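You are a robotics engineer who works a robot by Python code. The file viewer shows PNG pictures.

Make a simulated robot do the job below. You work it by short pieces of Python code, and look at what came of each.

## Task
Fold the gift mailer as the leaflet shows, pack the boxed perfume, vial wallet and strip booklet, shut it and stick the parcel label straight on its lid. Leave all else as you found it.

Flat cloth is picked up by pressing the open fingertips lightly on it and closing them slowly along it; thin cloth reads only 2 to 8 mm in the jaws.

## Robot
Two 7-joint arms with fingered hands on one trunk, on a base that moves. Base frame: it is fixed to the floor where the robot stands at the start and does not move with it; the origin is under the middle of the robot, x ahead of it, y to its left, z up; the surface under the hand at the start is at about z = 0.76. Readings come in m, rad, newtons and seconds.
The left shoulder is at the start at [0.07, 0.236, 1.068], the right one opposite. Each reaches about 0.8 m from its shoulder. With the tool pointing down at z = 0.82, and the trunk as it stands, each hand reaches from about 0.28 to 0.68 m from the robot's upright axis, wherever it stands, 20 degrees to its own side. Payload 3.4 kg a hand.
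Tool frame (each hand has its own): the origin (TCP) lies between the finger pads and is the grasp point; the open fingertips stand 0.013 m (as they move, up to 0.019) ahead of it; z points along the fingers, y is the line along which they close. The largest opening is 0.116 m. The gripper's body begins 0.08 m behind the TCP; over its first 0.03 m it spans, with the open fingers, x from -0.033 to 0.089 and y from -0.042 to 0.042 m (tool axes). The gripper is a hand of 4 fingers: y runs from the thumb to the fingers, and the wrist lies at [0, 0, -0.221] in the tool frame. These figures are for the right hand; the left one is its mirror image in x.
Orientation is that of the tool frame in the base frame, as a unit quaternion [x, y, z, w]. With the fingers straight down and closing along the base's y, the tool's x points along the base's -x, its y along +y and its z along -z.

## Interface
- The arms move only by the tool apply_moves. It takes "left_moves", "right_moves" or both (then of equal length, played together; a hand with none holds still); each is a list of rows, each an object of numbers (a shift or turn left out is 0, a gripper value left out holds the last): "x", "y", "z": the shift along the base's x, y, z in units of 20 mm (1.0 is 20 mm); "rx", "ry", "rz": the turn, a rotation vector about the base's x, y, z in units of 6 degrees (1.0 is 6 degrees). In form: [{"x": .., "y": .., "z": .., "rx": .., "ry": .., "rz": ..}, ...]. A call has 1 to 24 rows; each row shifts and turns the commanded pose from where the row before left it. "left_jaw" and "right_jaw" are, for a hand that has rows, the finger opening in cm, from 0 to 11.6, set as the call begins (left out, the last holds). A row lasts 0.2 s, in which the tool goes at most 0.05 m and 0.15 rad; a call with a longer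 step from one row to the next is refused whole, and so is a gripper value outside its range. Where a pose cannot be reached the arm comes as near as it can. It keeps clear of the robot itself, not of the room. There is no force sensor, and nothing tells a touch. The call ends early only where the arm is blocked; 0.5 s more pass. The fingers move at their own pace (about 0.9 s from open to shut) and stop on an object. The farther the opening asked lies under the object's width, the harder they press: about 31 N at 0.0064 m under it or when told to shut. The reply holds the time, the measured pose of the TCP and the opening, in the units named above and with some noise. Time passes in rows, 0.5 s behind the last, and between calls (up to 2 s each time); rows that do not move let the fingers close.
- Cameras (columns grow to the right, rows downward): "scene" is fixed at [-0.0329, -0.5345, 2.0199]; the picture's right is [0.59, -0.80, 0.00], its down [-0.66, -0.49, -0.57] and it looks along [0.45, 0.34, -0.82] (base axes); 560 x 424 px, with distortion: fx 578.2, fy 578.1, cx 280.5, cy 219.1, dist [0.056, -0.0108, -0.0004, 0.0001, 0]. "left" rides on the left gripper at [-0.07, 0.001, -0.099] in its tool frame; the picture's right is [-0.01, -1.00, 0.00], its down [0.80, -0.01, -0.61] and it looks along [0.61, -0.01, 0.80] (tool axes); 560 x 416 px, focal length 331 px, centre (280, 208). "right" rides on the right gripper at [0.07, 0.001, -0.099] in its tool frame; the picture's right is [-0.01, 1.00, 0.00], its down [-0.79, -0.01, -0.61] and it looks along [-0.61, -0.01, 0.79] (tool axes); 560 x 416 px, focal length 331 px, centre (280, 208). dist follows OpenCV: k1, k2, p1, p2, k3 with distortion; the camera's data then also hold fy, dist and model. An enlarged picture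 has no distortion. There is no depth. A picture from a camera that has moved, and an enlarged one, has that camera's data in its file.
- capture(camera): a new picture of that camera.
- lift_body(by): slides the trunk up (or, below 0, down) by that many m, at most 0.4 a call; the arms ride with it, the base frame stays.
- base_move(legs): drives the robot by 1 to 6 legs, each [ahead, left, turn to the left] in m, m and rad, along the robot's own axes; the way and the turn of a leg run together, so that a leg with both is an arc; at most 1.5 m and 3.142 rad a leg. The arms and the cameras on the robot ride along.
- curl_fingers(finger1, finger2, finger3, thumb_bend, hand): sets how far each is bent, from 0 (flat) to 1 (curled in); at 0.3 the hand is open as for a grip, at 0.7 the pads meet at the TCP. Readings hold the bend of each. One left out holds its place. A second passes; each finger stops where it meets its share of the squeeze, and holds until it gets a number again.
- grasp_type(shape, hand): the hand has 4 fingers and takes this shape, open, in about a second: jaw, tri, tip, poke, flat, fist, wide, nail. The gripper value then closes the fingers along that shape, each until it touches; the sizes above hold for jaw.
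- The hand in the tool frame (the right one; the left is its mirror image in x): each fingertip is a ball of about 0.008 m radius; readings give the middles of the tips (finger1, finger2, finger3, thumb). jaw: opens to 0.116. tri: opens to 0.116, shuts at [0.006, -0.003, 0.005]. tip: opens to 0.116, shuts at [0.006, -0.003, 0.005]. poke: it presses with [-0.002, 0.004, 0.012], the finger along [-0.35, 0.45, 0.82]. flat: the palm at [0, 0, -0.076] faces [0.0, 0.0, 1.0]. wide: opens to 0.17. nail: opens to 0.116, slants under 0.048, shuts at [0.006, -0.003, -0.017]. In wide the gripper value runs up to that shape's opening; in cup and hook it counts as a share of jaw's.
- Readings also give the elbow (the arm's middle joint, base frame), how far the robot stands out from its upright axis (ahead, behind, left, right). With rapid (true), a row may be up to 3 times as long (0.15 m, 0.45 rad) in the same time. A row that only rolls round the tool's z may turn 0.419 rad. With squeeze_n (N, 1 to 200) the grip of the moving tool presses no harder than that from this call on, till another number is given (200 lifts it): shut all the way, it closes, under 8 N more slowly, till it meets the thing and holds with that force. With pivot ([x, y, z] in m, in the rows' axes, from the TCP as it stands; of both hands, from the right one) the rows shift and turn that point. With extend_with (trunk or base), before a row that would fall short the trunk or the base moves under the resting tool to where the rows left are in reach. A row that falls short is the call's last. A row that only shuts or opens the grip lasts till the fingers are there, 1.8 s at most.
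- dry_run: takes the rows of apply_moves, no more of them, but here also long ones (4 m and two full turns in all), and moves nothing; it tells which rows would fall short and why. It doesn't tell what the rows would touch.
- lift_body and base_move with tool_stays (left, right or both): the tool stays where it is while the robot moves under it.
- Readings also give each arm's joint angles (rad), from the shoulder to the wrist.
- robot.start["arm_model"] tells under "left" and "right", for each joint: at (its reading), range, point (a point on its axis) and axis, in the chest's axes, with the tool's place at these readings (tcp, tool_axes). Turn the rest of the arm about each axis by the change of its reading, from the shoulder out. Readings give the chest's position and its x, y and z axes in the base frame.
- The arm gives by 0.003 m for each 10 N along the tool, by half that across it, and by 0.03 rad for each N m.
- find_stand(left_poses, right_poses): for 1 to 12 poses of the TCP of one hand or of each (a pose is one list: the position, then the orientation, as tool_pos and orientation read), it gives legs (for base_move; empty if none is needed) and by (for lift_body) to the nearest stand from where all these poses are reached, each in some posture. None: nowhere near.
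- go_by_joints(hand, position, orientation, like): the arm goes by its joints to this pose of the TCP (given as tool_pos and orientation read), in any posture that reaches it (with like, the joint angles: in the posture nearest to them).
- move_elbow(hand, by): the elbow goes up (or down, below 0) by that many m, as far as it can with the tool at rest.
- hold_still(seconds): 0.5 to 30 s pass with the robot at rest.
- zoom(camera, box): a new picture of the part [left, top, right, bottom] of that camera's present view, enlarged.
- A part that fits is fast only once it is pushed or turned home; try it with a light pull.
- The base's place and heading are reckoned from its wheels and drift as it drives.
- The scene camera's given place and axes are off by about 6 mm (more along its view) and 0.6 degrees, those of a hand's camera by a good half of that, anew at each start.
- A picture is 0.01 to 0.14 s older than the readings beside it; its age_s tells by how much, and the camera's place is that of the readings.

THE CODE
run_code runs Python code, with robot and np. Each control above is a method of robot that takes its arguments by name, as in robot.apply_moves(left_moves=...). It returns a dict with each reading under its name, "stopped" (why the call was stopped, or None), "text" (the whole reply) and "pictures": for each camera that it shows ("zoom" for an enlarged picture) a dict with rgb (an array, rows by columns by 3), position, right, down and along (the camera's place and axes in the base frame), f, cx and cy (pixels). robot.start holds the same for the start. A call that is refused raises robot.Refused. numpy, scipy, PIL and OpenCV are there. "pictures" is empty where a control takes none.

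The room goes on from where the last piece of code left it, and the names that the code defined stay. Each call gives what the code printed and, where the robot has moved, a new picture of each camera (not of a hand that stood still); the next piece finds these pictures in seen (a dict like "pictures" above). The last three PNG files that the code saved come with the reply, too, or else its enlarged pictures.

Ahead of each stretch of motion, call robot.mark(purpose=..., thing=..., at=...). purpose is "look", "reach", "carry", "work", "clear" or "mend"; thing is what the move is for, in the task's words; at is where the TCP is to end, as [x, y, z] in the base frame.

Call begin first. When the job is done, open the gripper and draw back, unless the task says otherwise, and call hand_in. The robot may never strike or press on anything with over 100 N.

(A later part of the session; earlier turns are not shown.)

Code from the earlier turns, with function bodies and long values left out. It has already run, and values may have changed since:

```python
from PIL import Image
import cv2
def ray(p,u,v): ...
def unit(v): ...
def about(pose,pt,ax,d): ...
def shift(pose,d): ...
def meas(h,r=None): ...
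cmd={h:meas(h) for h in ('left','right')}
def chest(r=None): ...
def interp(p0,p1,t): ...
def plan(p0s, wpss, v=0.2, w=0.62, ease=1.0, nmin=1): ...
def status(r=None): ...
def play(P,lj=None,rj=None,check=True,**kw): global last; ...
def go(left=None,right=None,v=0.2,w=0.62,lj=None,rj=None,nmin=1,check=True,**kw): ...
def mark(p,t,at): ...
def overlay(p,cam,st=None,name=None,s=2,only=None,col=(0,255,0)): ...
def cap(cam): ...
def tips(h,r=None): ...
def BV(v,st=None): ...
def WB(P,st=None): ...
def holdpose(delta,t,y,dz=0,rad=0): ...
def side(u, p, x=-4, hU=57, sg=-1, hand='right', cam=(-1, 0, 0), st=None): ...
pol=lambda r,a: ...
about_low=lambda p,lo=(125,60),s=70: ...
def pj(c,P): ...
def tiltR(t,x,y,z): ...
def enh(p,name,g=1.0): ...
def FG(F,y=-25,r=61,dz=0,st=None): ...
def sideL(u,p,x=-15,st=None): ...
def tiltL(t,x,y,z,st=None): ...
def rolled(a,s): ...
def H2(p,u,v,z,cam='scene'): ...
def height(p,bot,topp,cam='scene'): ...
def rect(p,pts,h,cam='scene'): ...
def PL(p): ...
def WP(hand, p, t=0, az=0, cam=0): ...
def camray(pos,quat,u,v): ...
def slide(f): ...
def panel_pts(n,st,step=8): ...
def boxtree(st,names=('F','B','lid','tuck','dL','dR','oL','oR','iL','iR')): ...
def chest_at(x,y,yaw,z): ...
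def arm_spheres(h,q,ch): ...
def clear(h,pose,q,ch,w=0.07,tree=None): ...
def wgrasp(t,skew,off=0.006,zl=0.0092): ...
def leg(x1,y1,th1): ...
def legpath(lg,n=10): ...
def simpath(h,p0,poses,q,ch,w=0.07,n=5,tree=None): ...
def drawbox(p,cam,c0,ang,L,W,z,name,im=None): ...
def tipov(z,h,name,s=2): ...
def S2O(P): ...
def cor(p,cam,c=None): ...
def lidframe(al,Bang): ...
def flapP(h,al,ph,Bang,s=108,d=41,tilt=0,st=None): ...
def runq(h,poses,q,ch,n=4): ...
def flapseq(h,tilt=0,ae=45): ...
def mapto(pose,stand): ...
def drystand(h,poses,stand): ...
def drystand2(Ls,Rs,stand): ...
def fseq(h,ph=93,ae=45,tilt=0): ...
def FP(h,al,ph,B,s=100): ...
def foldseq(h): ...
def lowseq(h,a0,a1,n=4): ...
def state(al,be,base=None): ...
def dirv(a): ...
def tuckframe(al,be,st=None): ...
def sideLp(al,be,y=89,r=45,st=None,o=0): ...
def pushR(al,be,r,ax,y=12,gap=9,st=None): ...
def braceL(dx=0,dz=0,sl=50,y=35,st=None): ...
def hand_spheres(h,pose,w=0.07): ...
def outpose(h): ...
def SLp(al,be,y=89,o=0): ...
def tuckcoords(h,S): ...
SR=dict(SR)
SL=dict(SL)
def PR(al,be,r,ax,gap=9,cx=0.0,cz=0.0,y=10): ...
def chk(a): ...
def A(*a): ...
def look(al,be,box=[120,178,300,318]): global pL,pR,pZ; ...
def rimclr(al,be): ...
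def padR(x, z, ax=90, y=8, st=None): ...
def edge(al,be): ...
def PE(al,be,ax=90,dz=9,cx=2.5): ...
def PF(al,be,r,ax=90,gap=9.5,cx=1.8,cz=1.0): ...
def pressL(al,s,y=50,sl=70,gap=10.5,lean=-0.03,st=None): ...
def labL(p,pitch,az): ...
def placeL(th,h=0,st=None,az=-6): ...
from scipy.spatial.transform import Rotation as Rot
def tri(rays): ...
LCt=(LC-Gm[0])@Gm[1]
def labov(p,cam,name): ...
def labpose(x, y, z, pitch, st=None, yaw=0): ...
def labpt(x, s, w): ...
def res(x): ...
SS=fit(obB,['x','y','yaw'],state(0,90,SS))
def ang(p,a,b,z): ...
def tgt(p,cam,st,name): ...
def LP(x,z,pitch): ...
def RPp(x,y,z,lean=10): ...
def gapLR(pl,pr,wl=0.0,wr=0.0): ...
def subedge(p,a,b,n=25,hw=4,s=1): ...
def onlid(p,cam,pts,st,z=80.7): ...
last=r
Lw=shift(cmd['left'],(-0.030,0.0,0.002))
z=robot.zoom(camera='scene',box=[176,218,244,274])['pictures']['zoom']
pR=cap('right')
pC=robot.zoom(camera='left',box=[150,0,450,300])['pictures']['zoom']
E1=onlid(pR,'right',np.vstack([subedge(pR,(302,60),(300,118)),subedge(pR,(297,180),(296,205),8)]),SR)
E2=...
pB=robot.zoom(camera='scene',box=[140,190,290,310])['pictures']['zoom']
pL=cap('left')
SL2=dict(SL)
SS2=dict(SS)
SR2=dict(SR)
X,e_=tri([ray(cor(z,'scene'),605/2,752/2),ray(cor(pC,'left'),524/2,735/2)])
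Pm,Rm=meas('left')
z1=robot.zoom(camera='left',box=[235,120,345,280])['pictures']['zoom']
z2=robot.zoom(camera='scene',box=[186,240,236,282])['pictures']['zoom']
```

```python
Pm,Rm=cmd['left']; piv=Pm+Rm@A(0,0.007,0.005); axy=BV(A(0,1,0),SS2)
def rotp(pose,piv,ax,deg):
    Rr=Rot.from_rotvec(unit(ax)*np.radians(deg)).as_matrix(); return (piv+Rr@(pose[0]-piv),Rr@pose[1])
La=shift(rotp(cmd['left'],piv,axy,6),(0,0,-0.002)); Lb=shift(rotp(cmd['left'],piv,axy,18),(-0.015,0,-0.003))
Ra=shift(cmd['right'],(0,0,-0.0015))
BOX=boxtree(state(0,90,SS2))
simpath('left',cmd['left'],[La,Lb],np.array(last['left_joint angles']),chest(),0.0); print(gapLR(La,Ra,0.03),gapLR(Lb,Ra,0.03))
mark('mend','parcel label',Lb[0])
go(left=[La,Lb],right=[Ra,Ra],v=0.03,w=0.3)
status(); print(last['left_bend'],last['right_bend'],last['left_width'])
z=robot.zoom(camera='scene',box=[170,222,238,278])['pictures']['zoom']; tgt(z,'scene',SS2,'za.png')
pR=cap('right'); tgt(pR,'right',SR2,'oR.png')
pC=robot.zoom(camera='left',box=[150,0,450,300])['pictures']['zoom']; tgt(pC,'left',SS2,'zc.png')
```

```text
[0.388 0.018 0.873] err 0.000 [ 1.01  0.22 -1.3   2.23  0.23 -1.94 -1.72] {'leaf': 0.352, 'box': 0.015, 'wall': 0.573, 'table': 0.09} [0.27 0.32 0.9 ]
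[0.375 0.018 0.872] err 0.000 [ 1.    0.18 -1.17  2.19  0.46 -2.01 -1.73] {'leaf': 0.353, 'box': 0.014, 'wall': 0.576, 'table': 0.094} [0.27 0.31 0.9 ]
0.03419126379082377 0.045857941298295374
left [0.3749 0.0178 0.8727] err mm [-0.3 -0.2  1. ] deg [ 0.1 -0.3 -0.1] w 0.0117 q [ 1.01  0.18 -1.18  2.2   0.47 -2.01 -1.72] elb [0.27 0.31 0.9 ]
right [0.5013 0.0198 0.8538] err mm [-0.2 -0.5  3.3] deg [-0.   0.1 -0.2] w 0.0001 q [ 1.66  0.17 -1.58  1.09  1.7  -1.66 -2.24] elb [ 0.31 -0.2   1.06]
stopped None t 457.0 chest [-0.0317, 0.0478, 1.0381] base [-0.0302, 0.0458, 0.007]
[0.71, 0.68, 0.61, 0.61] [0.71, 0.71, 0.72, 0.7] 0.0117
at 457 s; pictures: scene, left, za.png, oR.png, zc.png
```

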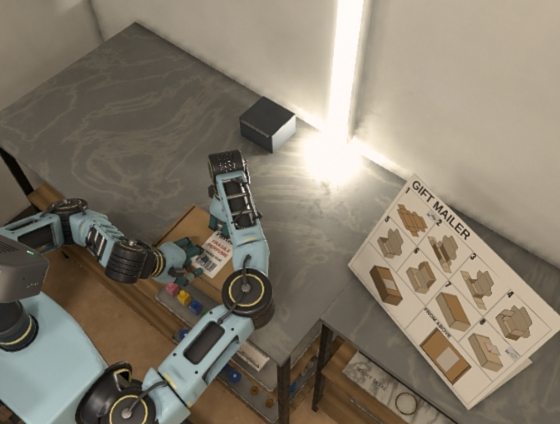

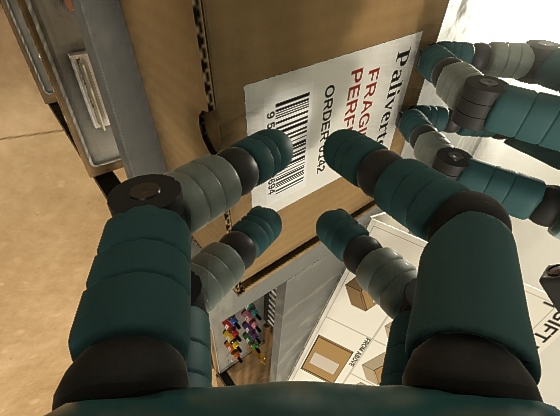

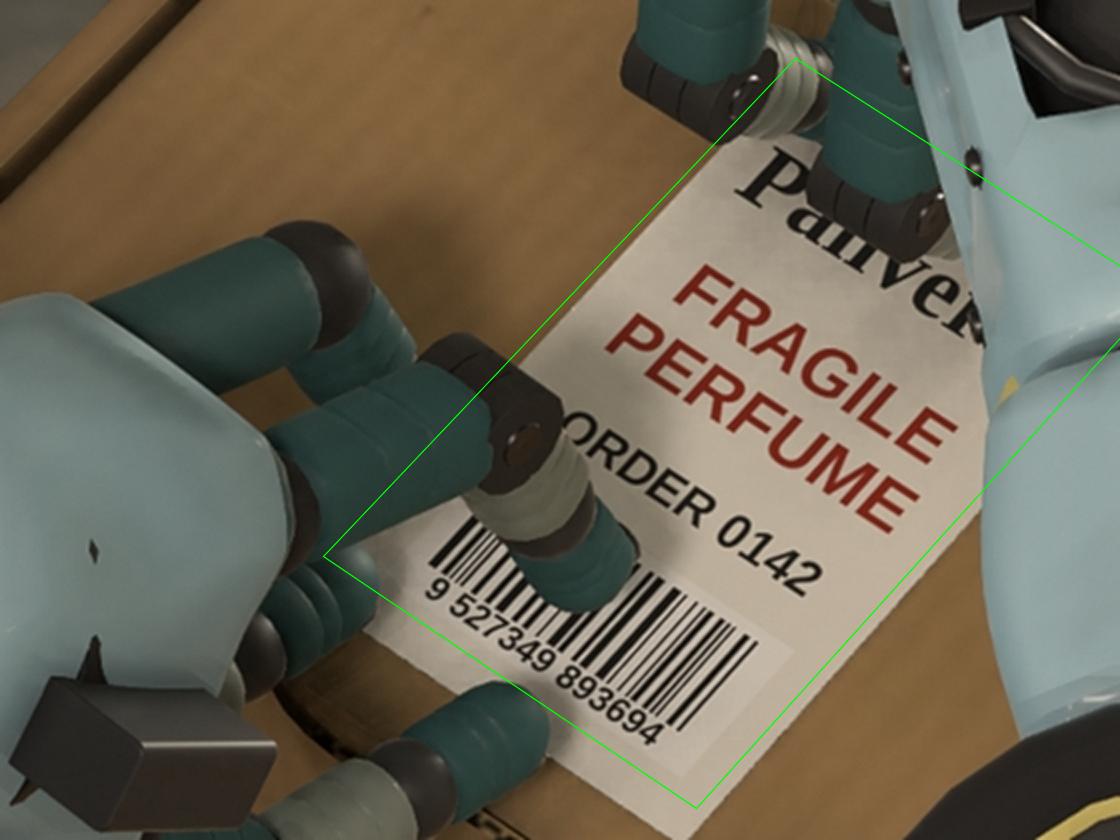

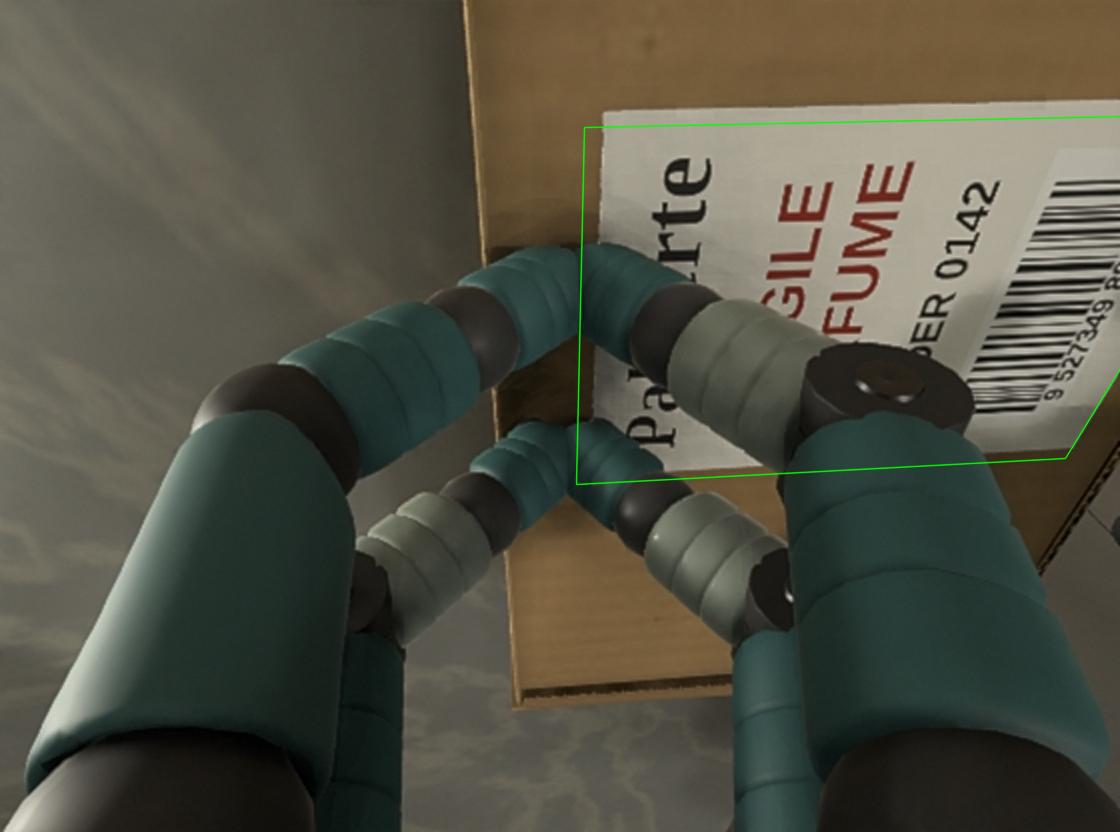

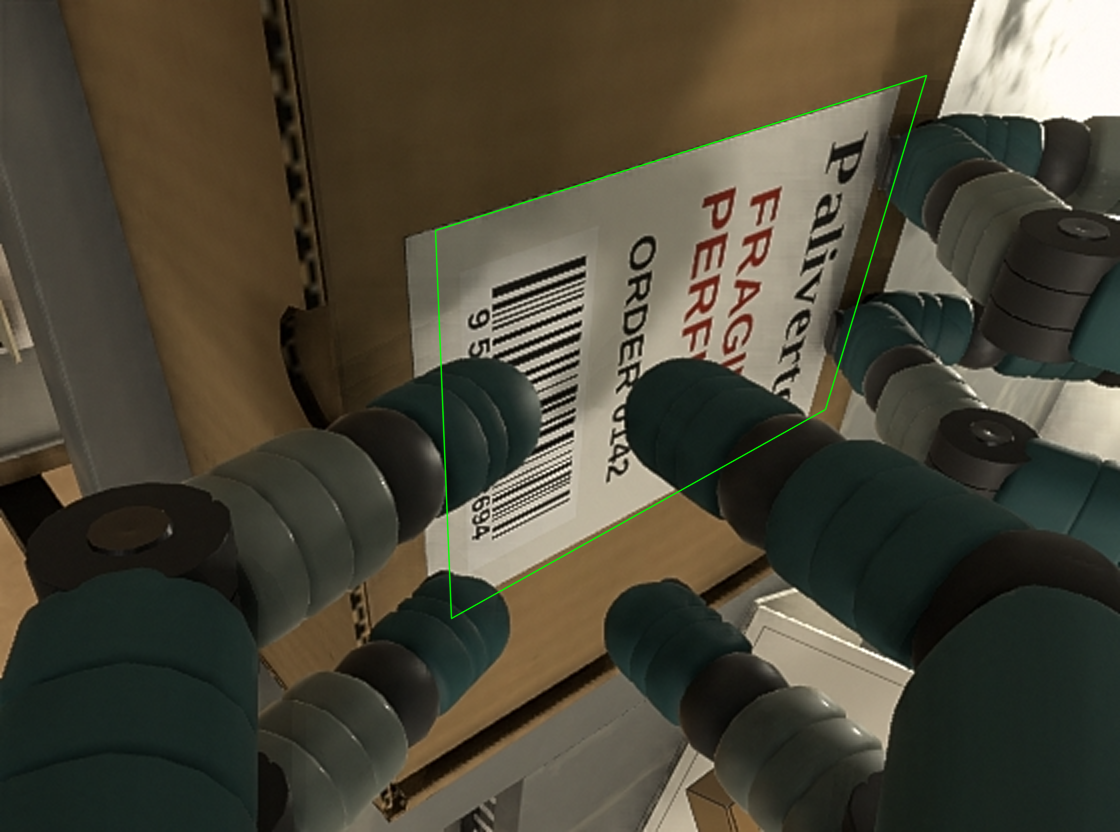

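```python
SR=dict(SR2); SS=dict(SS2)
print(onlid(pR,'right',[(604/2,111/2),(1100/2,99/2)],SR))
Pm,Rm=cmd['left']
L1=(Pm+A(0.004,0.02,0.02),about(cmd['left'],Pm,A(0,0,1),-3)[1]); L2=(A(0.42,0.14,0.94),about(cmd['left'],Pm,A(0,0,1),-8)[1]); L3=(A(0.50,0.27,0.96),about(cmd['left'],Pm,A(0,0,1),-10)[1])
YL=-22.5
R1=RPp(57,-19,97,4); R2=RPp(44,YL,98,3); R3=RPp(38,YL,96,2); R4=RPp(38,YL,85,2)
simpath('left',cmd['left'],[L1,L2,L3],np.array(last['left_joint angles']),chest(),0.02)
print([round(gapLR(a,b,0.03),3) for a,b in zip([L1,L2,L3],[R1,R2,R3])])
mark('clear','parcel label',L3[0])
ok=go(left=[L1,L2,L3],right=[R1,R2,R3],v=[.08,.18,.18],w=0.4)
mark('work','parcel label',R4[0])
P=plan(cmd,{'right':[R4]},0.025,0.3); P['right']+=[R4]*2
if ok: play(P)
status(); print([np.round(WB(p,SR),1) for p in tips('right')])
pR=cap('right'); tgt(pR,'right',SR,'oR.png')
```

```text
[[ 56.3565 -60.1879]
 [-24.2331 -60.5637]]
[0.379 0.038 0.892] err 0.000 [ 1.02  0.25 -1.09  2.25  0.55 -2.   -1.8 ] {'leaf': 0.36, 'box': 0.012, 'wall': 0.574, 'table': 0.092} [0.27 0.33 0.91]
[0.42 0.14 0.94] err 0.000 [ 0.99  0.58 -0.73  2.32  0.85 -1.89 -2.11] {'leaf': 0.387, 'box': 0.038, 'wall': 0.531, 'table': 0.117} [0.25 0.42 0.93]
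[0.5  0.27 0.96] err 0.000 [ 0.91  0.85 -0.45  2.05  1.07 -1.66 -2.58] {'leaf': 0.463, 'box': 0.081, 'wall': 0.451, 'table': 0.16} [0.2  0.48 0.94]
[0.04, 0.069, 0.187]
left [0.4991 0.2686 0.9594] err mm [-0.9 -1.4 -0.6] deg [-0.1  0.   0. ] w 0.0117 q [ 1.16  1.06 -0.78  2.06  1.24 -1.46 -2.47] elb [0.18 0.52 1.  ]
right [0.4788 0.0138 0.8523] err mm [0.2 0.6 2.2] deg [0.1 0.  0.1] w 0.0001 q [ 1.66  0.28 -1.57  1.32  1.68 -1.63 -2.11] elb [ 0.31 -0.23  1.06]
stopped None t 461.9 chest [-0.0316, 0.0485, 1.0369] base [-0.0302, 0.0458, 0.007]
[array([ 30.9, -41.1,  89. ]), array([32.7, -3.7, 88.9]), array([41.8, -3.2, 88.8]), array([ 40.2, -41.3,  89.1])]
at 462 s; pictures: scene, right, left, oR.png
```

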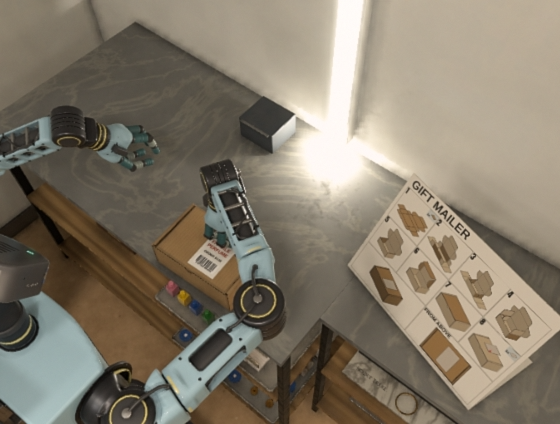

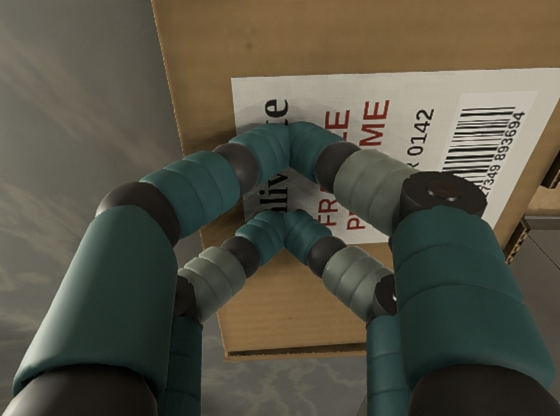

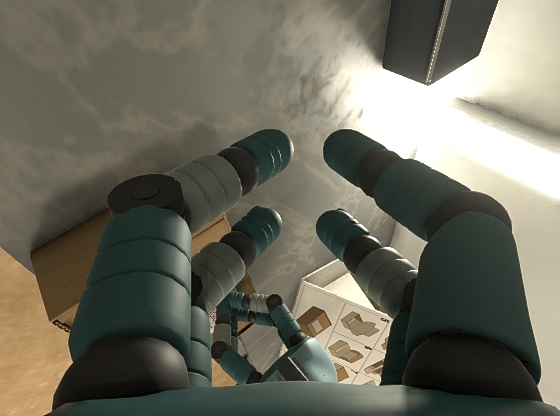

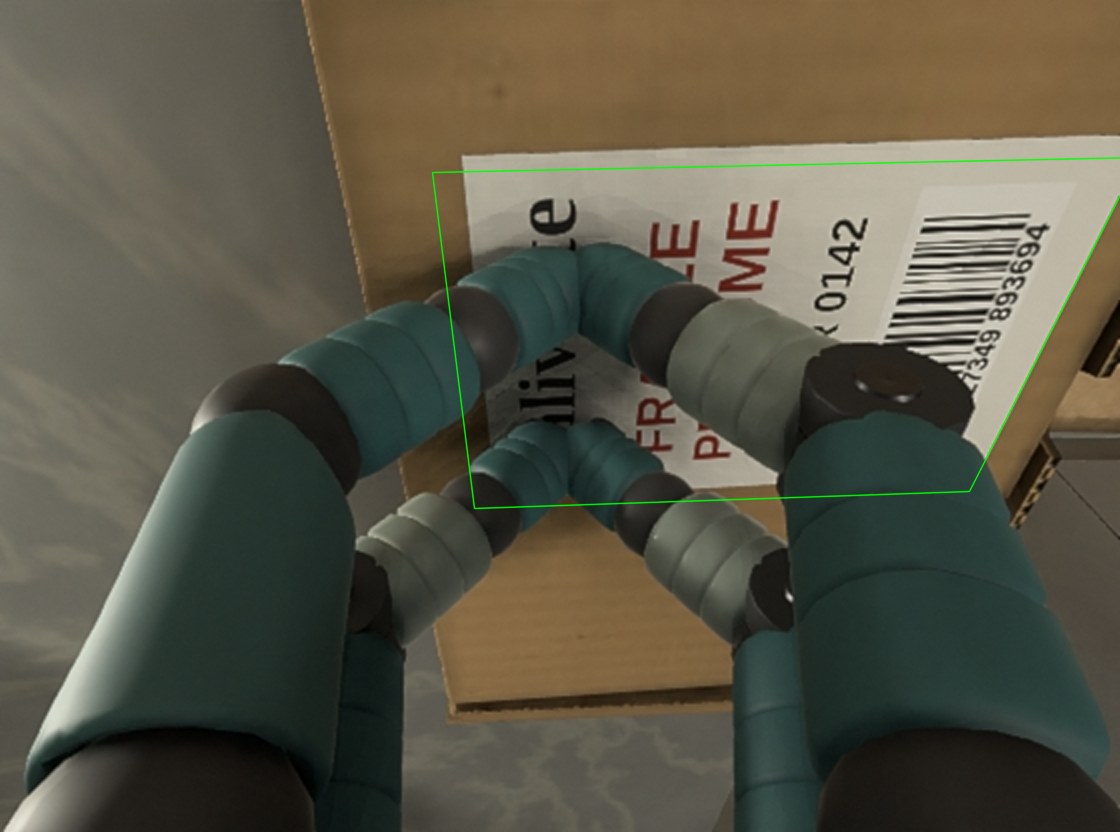

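```python
pB=robot.zoom(camera='scene',box=[145,200,255,300])['pictures']['zoom']; overlay(pB,'scene',state(0,90,SS),'zs.png',only=['lid','F'])
z=robot.zoom(camera='scene',box=[170,250,215,285])['pictures']['zoom']; Image.fromarray(cv2.resize(z['rgb'],None,fx=2,fy=2,interpolation=cv2.INTER_CUBIC)).save('za.png')
z=robot.zoom(camera='right',box=[460,130,560,290])['pictures']['zoom']; Image.fromarray(cv2.resize(z['rgb'],None,fx=2,fy=2,interpolation=cv2.INTER_CUBIC)).save('zr.png')
```

```text
at 462 s; pictures: zs.png, za.png, zr.png
```

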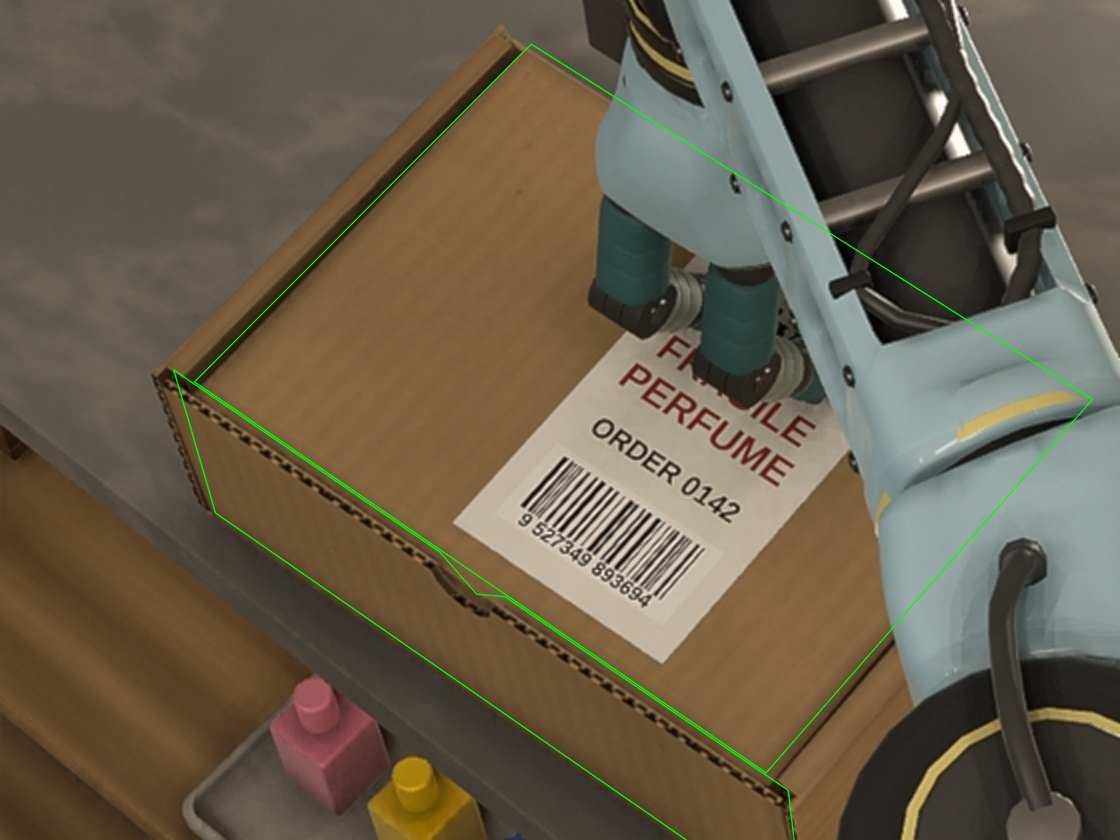

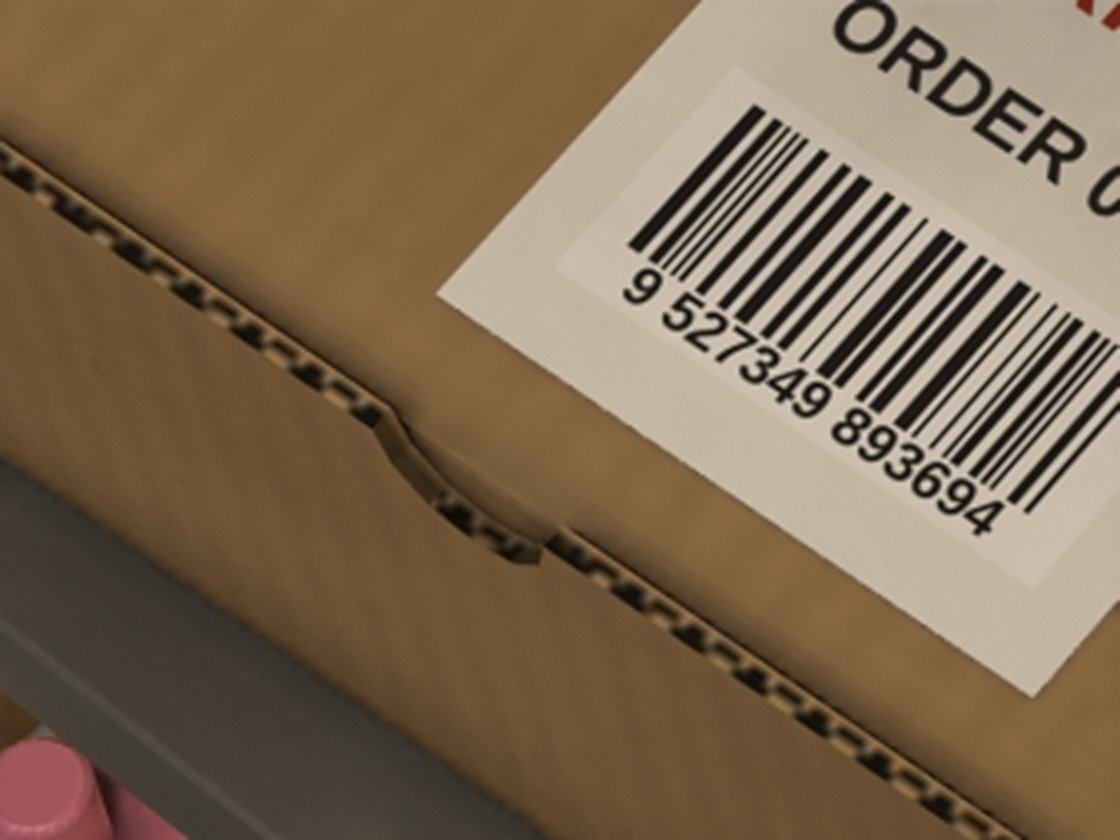

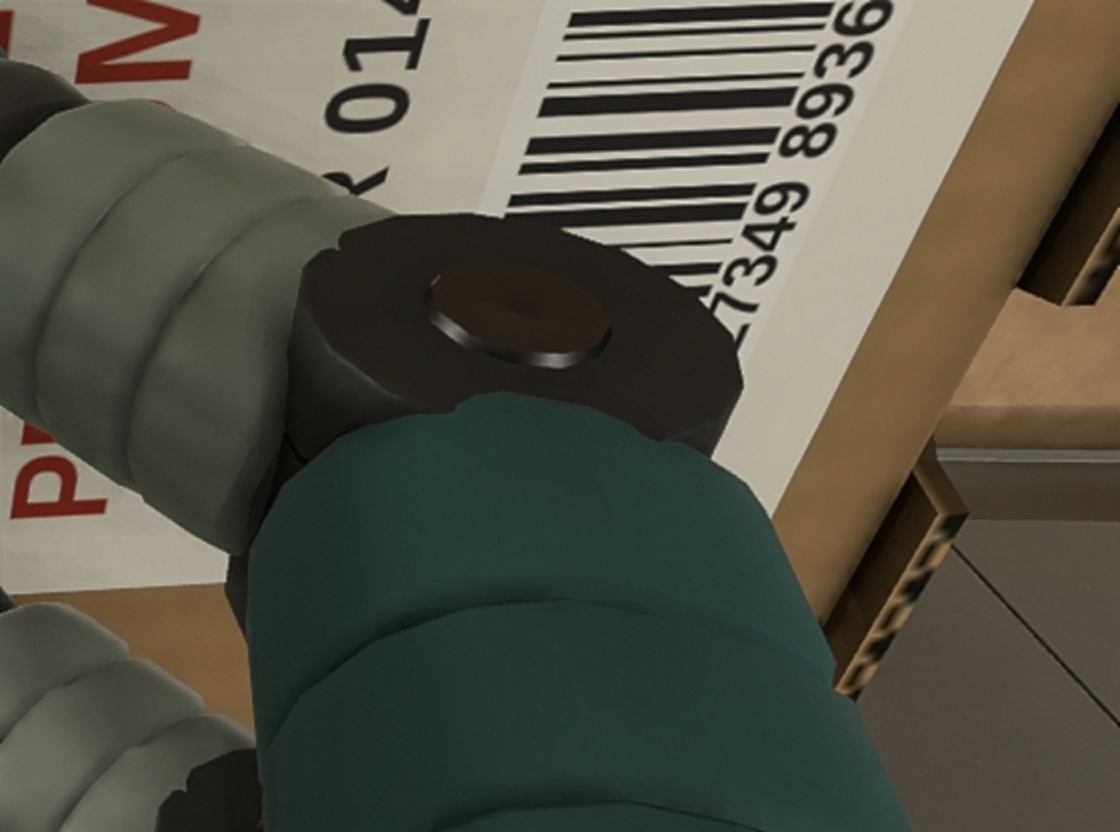

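```python
def dab(x0,x1,z1):
    W=[RPp(x0-3,YL,96.5,1.5),RPp(x1+3,YL,96,0),RPp(x1,YL,91,-1.5),RPp(x1,YL,z1,-2)]
    mark('work','parcel label',W[-1][0])
    P=plan(cmd,{'right':W},[.05,.08,.04,.025],0.3); P['right']+=[W[-1]]*2
    play(P); status(); print([np.round(WB(p,SR),1) for p in tips('right')])
dab(38,-1,84)
pR=cap('right'); tgt(pR,'right',SR,'oR.png')
z=robot.zoom(camera='scene',box=[170,250,215,285])['pictures']['zoom']; Image.fromarray(cv2.resize(z['rgb'],None,fx=2,fy=2,interpolation=cv2.INTER_CUBIC)).save('za.png')
```

```text
left [0.4993 0.2689 0.9593] err mm [-0.7 -1.1 -0.7] deg [-0.1  0.   0. ] w 0.0117 q [ 1.16  1.07 -0.78  2.07  1.23 -1.45 -2.47] elb [0.18 0.51 1.  ]
right [0.4402 0.0128 0.8527] err mm [1.  0.3 3.6] deg [ 0.1 -0.   0.1] w 0.0001 q [ 1.66  0.39 -1.58  1.61  1.63 -1.58 -1.93] elb [ 0.3  -0.26  1.06]
stopped None t 463.8 chest [-0.0307, 0.0491, 1.0395] base [-0.0302, 0.0458, 0.007]
[array([ -6.2, -40.5,  88.7]), array([-5.7, -4. , 88.9]), array([ 3.4, -3.5, 89.4]), array([  1.8, -41.6,  89.7])]
at 464 s; pictures: scene, right, oR.png, za.png
```

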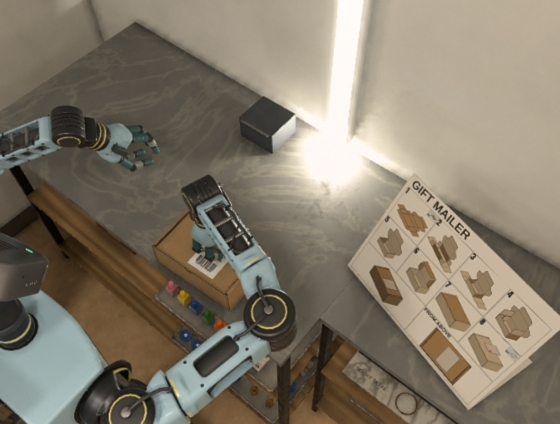

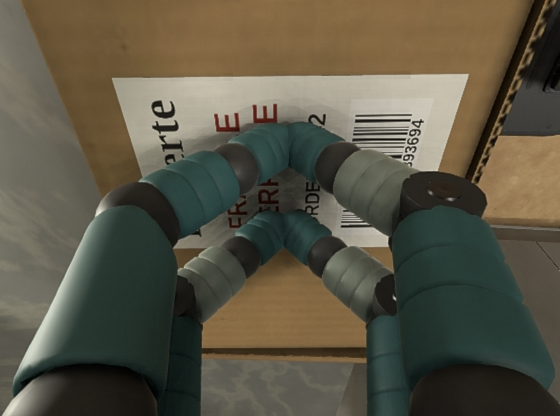

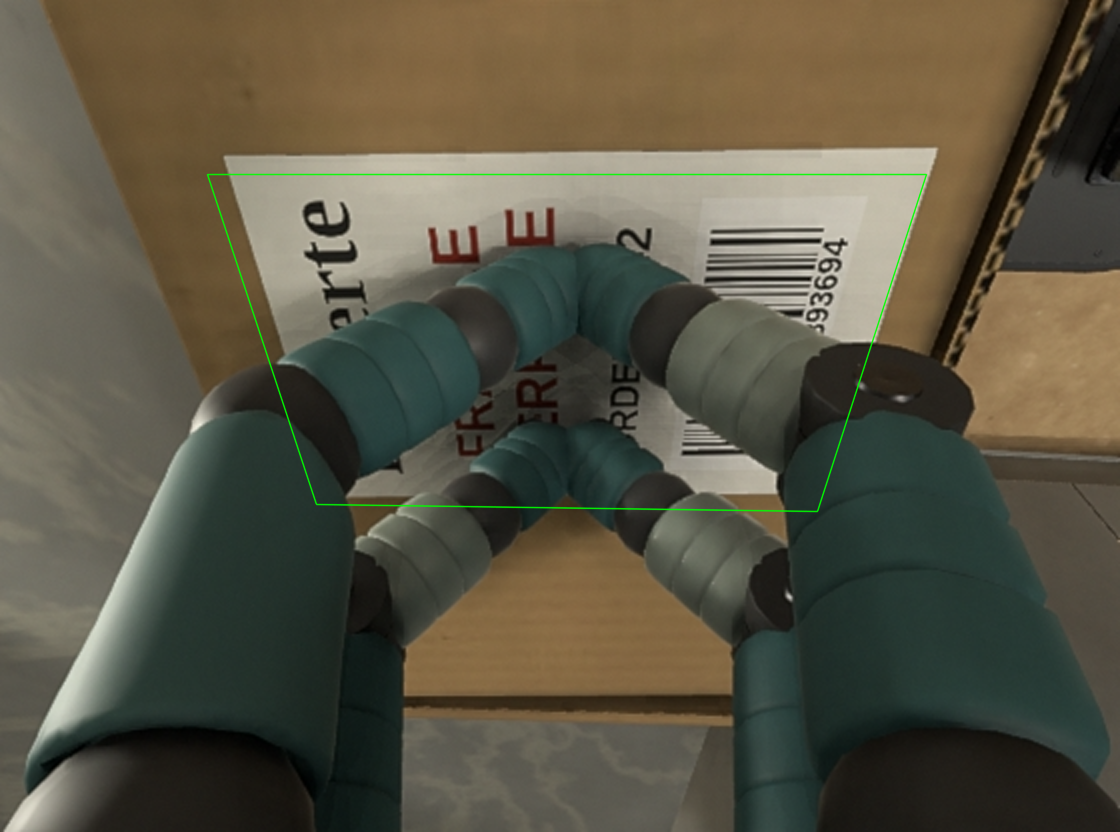

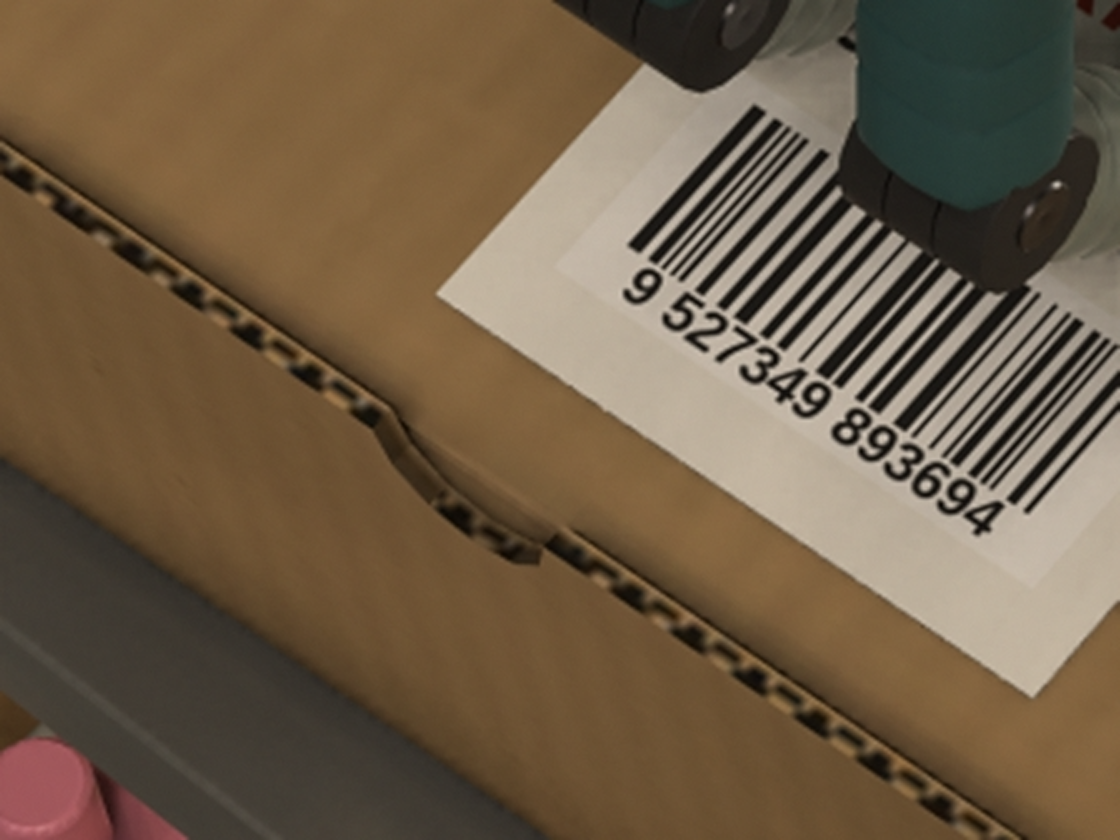

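```python
dab(-1,-40,83)
pR=cap('right'); tgt(pR,'right',SR,'oR.png')
```

```text
left [0.4991 0.2685 0.9597] err mm [-0.9 -1.5 -0.3] deg [-0.1  0.   0. ] w 0.0117 q [ 1.17  1.06 -0.78  2.06  1.24 -1.46 -2.47] elb [0.18 0.51 0.99]
right [0.3992 0.0113 0.8525] err mm [-1.  -0.5  4.4] deg [-0.2 -0.1  0.1] w 0.0001 q [ 1.7   0.44 -1.59  1.78  1.65 -1.57 -1.81] elb [ 0.29 -0.28  1.07]
stopped None t 465.7 chest [-0.0321, 0.0472, 1.0364] base [-0.0302, 0.0458, 0.007]
[array([-47.3, -41.3,  88.6]), array([-46.7,  -4.8,  88.6]), array([-37.6,  -4.3,  89.1]), array([-39.2, -42.4,  89.6])]
at 466 s; pictures: scene, right, oR.png
```

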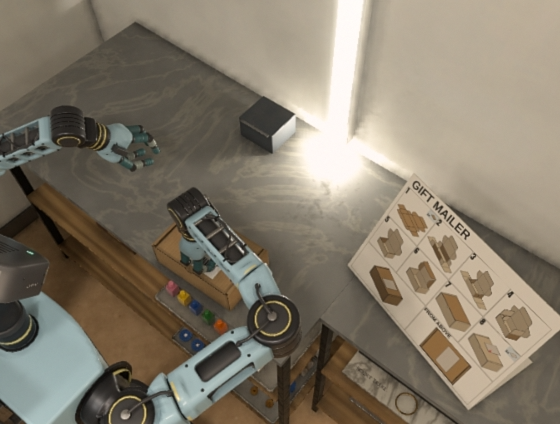

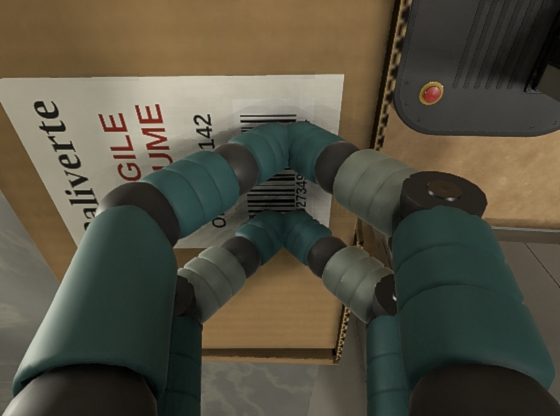

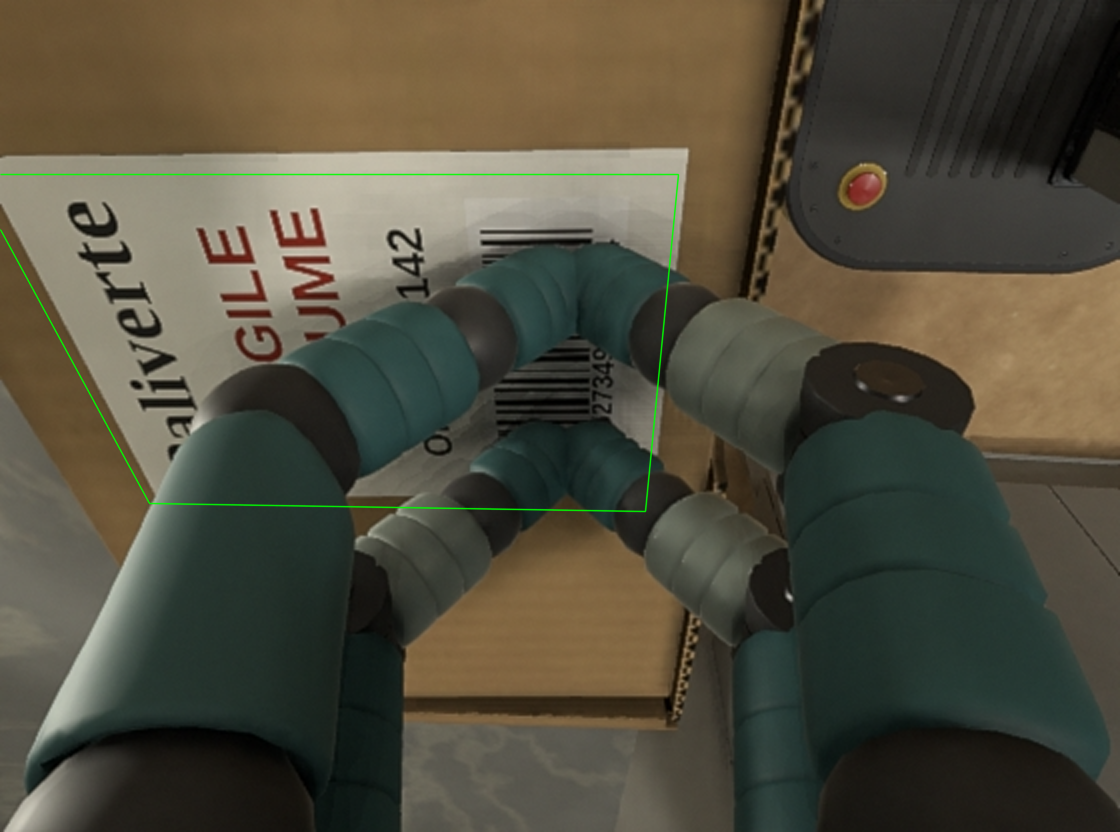

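```python
Y0=YL; YL=-8.5
W=[RPp(-40,Y0+2,95,-2),RPp(-40,YL-2,95,-2),RPp(-40,YL,90,-2),RPp(-40,YL,83.5,-2)]
mark('work','parcel label',W[-1][0])
P=plan(cmd,{'right':W},[.05,.06,.04,.025],0.3); P['right']+=[W[-1]]*2; play(P); status()
for x0,x1,z1,ln in [(-40,-1,84,-1.5),(-1,38,84.5,0)]:
    W=[RPp(x0+3,YL,96,-2),RPp(x1-3,YL,96.5,ln),RPp(x1,YL,91.5,ln),RPp(x1,YL,z1,ln)]
    mark('work','parcel label',W[-1][0])
    P=plan(cmd,{'right':W},[.05,.08,.04,.025],0.3); P['right']+=[W[-1]]*2; play(P); status(); print([np.round(WB(p,SR),1) for p in tips('right')])
pR=cap('right'); tgt(pR,'right',SR,'oR.png')
```

```text
left [0.4991 0.2686 0.9594] err mm [-0.9 -1.4 -0.6] deg [-0.1  0.   0. ] w 0.0117 q [ 1.17  1.06 -0.78  2.06  1.24 -1.46 -2.47] elb [0.18 0.51 0.99]
right [0.4005 0.0255 0.8524] err mm [ 0.5 -0.3  3.8] deg [-0.2  0.1  0.1] w 0.0001 q [ 1.69  0.39 -1.58  1.75  1.65 -1.58 -1.8 ] elb [ 0.3  -0.26  1.07]
stopped None t 467.4 chest [-0.0318, 0.0471, 1.0365] base [-0.0302, 0.0458, 0.007]
left [0.4993 0.2689 0.9592] err mm [-0.7 -1.1 -0.8] deg [-0.1  0.   0. ] w 0.0117 q [ 1.17  1.06 -0.78  2.06  1.24 -1.46 -2.47] elb [0.18 0.51 0.99]
right [0.4385 0.027  0.8528] err mm [-0.5  0.5  3.7] deg [-0.2 -0.1  0. ] w 0.0001 q [ 1.67  0.34 -1.58  1.57  1.64 -1.59 -1.92] elb [ 0.3  -0.25  1.06]
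stopped None t 469.3 chest [-0.0316, 0.0474, 1.0364] base [-0.0302, 0.0458, 0.007]
[array([ -7.7, -26.3,  88.9]), array([-7.1, 10.2, 88.9]), array([ 1.9, 10.7, 89.4]), array([  0.3, -27.4,  89.9])]
left [0.4988 0.2689 0.9594] err mm [-1.2 -1.1 -0.6] deg [-0.1  0.   0. ] w 0.0117 q [ 1.16  1.06 -0.78  2.06  1.24 -1.45 -2.47] elb [0.18 0.51 0.99]
right [0.4784 0.0281 0.8529] err mm [0.3 0.9 3.3] deg [-0.1  0.1 -0.1] w 0.0001 q [ 1.66  0.25 -1.58  1.32  1.66 -1.61 -2.08] elb [ 0.31 -0.23  1.06]
stopped None t 471.3 chest [-0.0311, 0.0473, 1.0372] base [-0.0302, 0.0458, 0.007]
[array([ 31.1, -26.6,  89.1]), array([32.7, 10.6, 89.2]), array([41.8, 11.1, 89.4]), array([ 40.1, -27. ,  89.9])]
at 471 s; pictures: scene, right, oR.png
```

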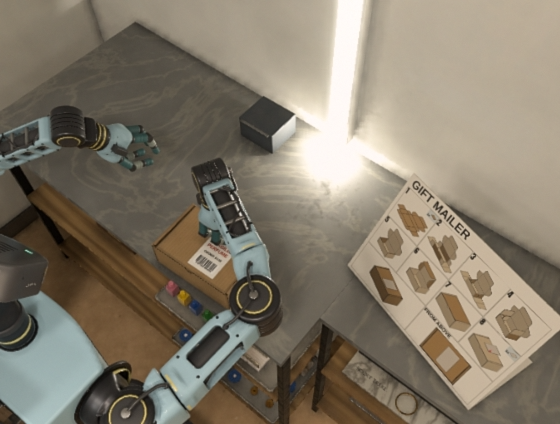

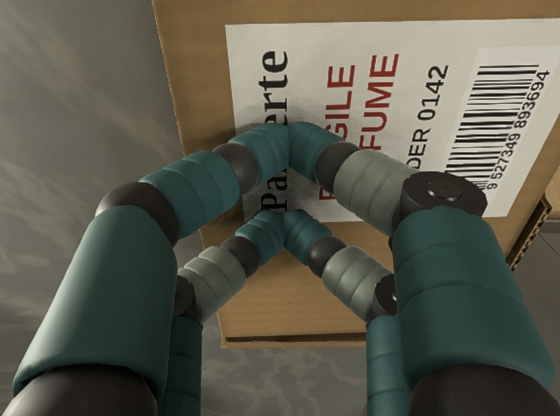

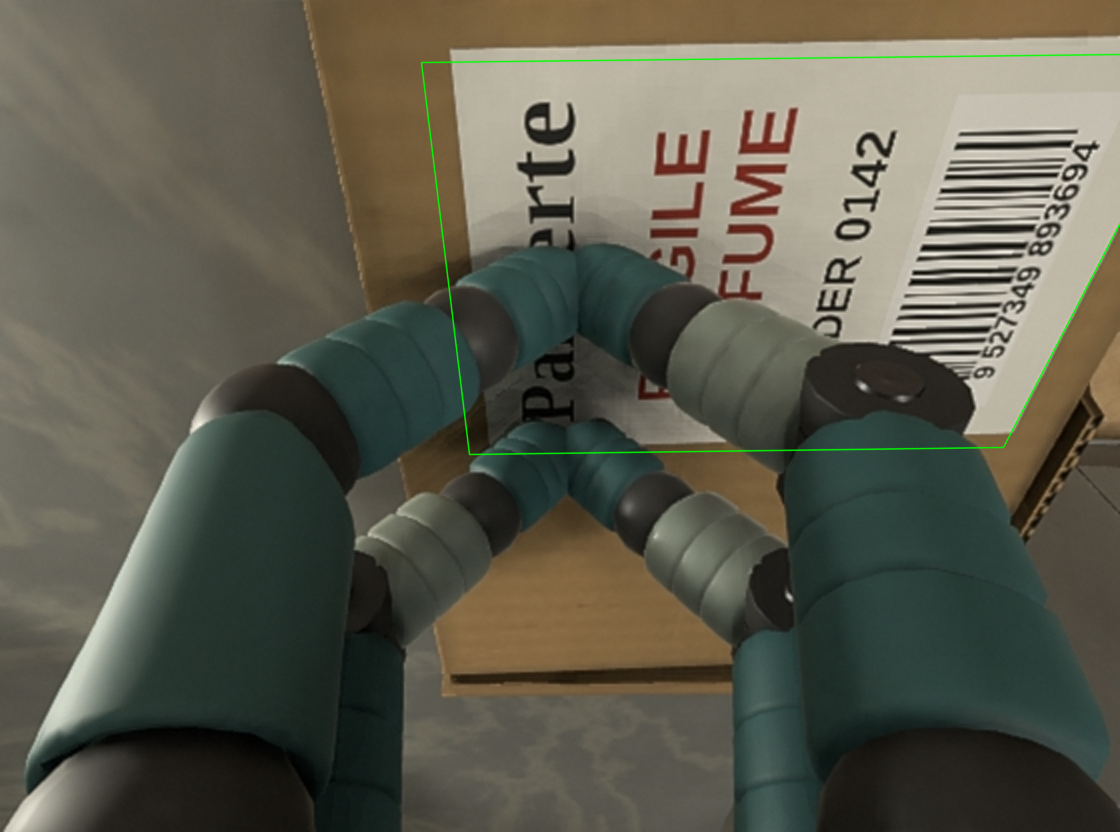

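```python
Rup=shift(cmd['right'],(0,-0.004,0.035))
REnd=WP('right',(0.43,-0.20,0.98),10,90,-100)
simpath('right',Rup,[interp(Rup,REnd,.5),REnd],np.array(last['right_joint angles']),chest(),0.1)
mark('clear','gift mailer',REnd[0])
go(right=[Rup],v=0.08,w=0.4)
go(right=[REnd],left=[cmd['left']],v=0.2,w=0.5,lj=9,rj=9,squeeze_n=200)
status()
pB=robot.zoom(camera='scene',box=[143,195,283,315])['pictures']['zoom']; Image.fromarray(cv2.resize(pB['rgb'],None,fx=2,fy=2,interpolation=cv2.INTER_CUBIC)).save('zs.png')
pR=cap('right'); z=robot.zoom(camera='right',box=[150,150,450,375])['pictures']['zoom']; Image.fromarray(cv2.resize(z['rgb'],None,fx=2,fy=2,interpolation=cv2.INTER_CUBIC)).save('zr.png')
```

```text
[ 0.454 -0.088  0.932] err 0.000 [ 1.76  0.67 -1.47  1.61  1.78 -1.71 -2.08] {'leaf': 0.229, 'box': 0.042, 'wall': 0.441, 'table': 0.121} [ 0.26 -0.34  1.08]
[ 0.43 -0.2   0.98] err 0.000 [ 1.81  1.01 -1.38  1.69  1.89 -1.82 -2.19] {'leaf': 0.222, 'box': 0.091, 'wall': 0.463, 'table': 0.167} [ 0.2  -0.4   1.08]
left [0.5008 0.2694 0.9583] err mm [ 0.8 -0.6 -1.7] deg [0.1 0.2 0. ] w 0.0906 q [ 1.16  1.07 -0.78  2.07  1.24 -1.45 -2.47] elb [0.18 0.51 1.  ]
right [ 0.4268 -0.1991  0.9791] err mm [-3.2  0.9 -0.9] deg [-0.2 -0.1  0. ] w 0.0895 q [ 1.82  1.02 -1.39  1.72  1.89 -1.82 -2.18] elb [ 0.2  -0.41  1.08]
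stopped None t 476.1 chest [-0.0311, 0.0475, 1.0378] base [-0.0302, 0.0458, 0.007]
at 476 s; pictures: scene, right, left, zs.png, zr.png
```

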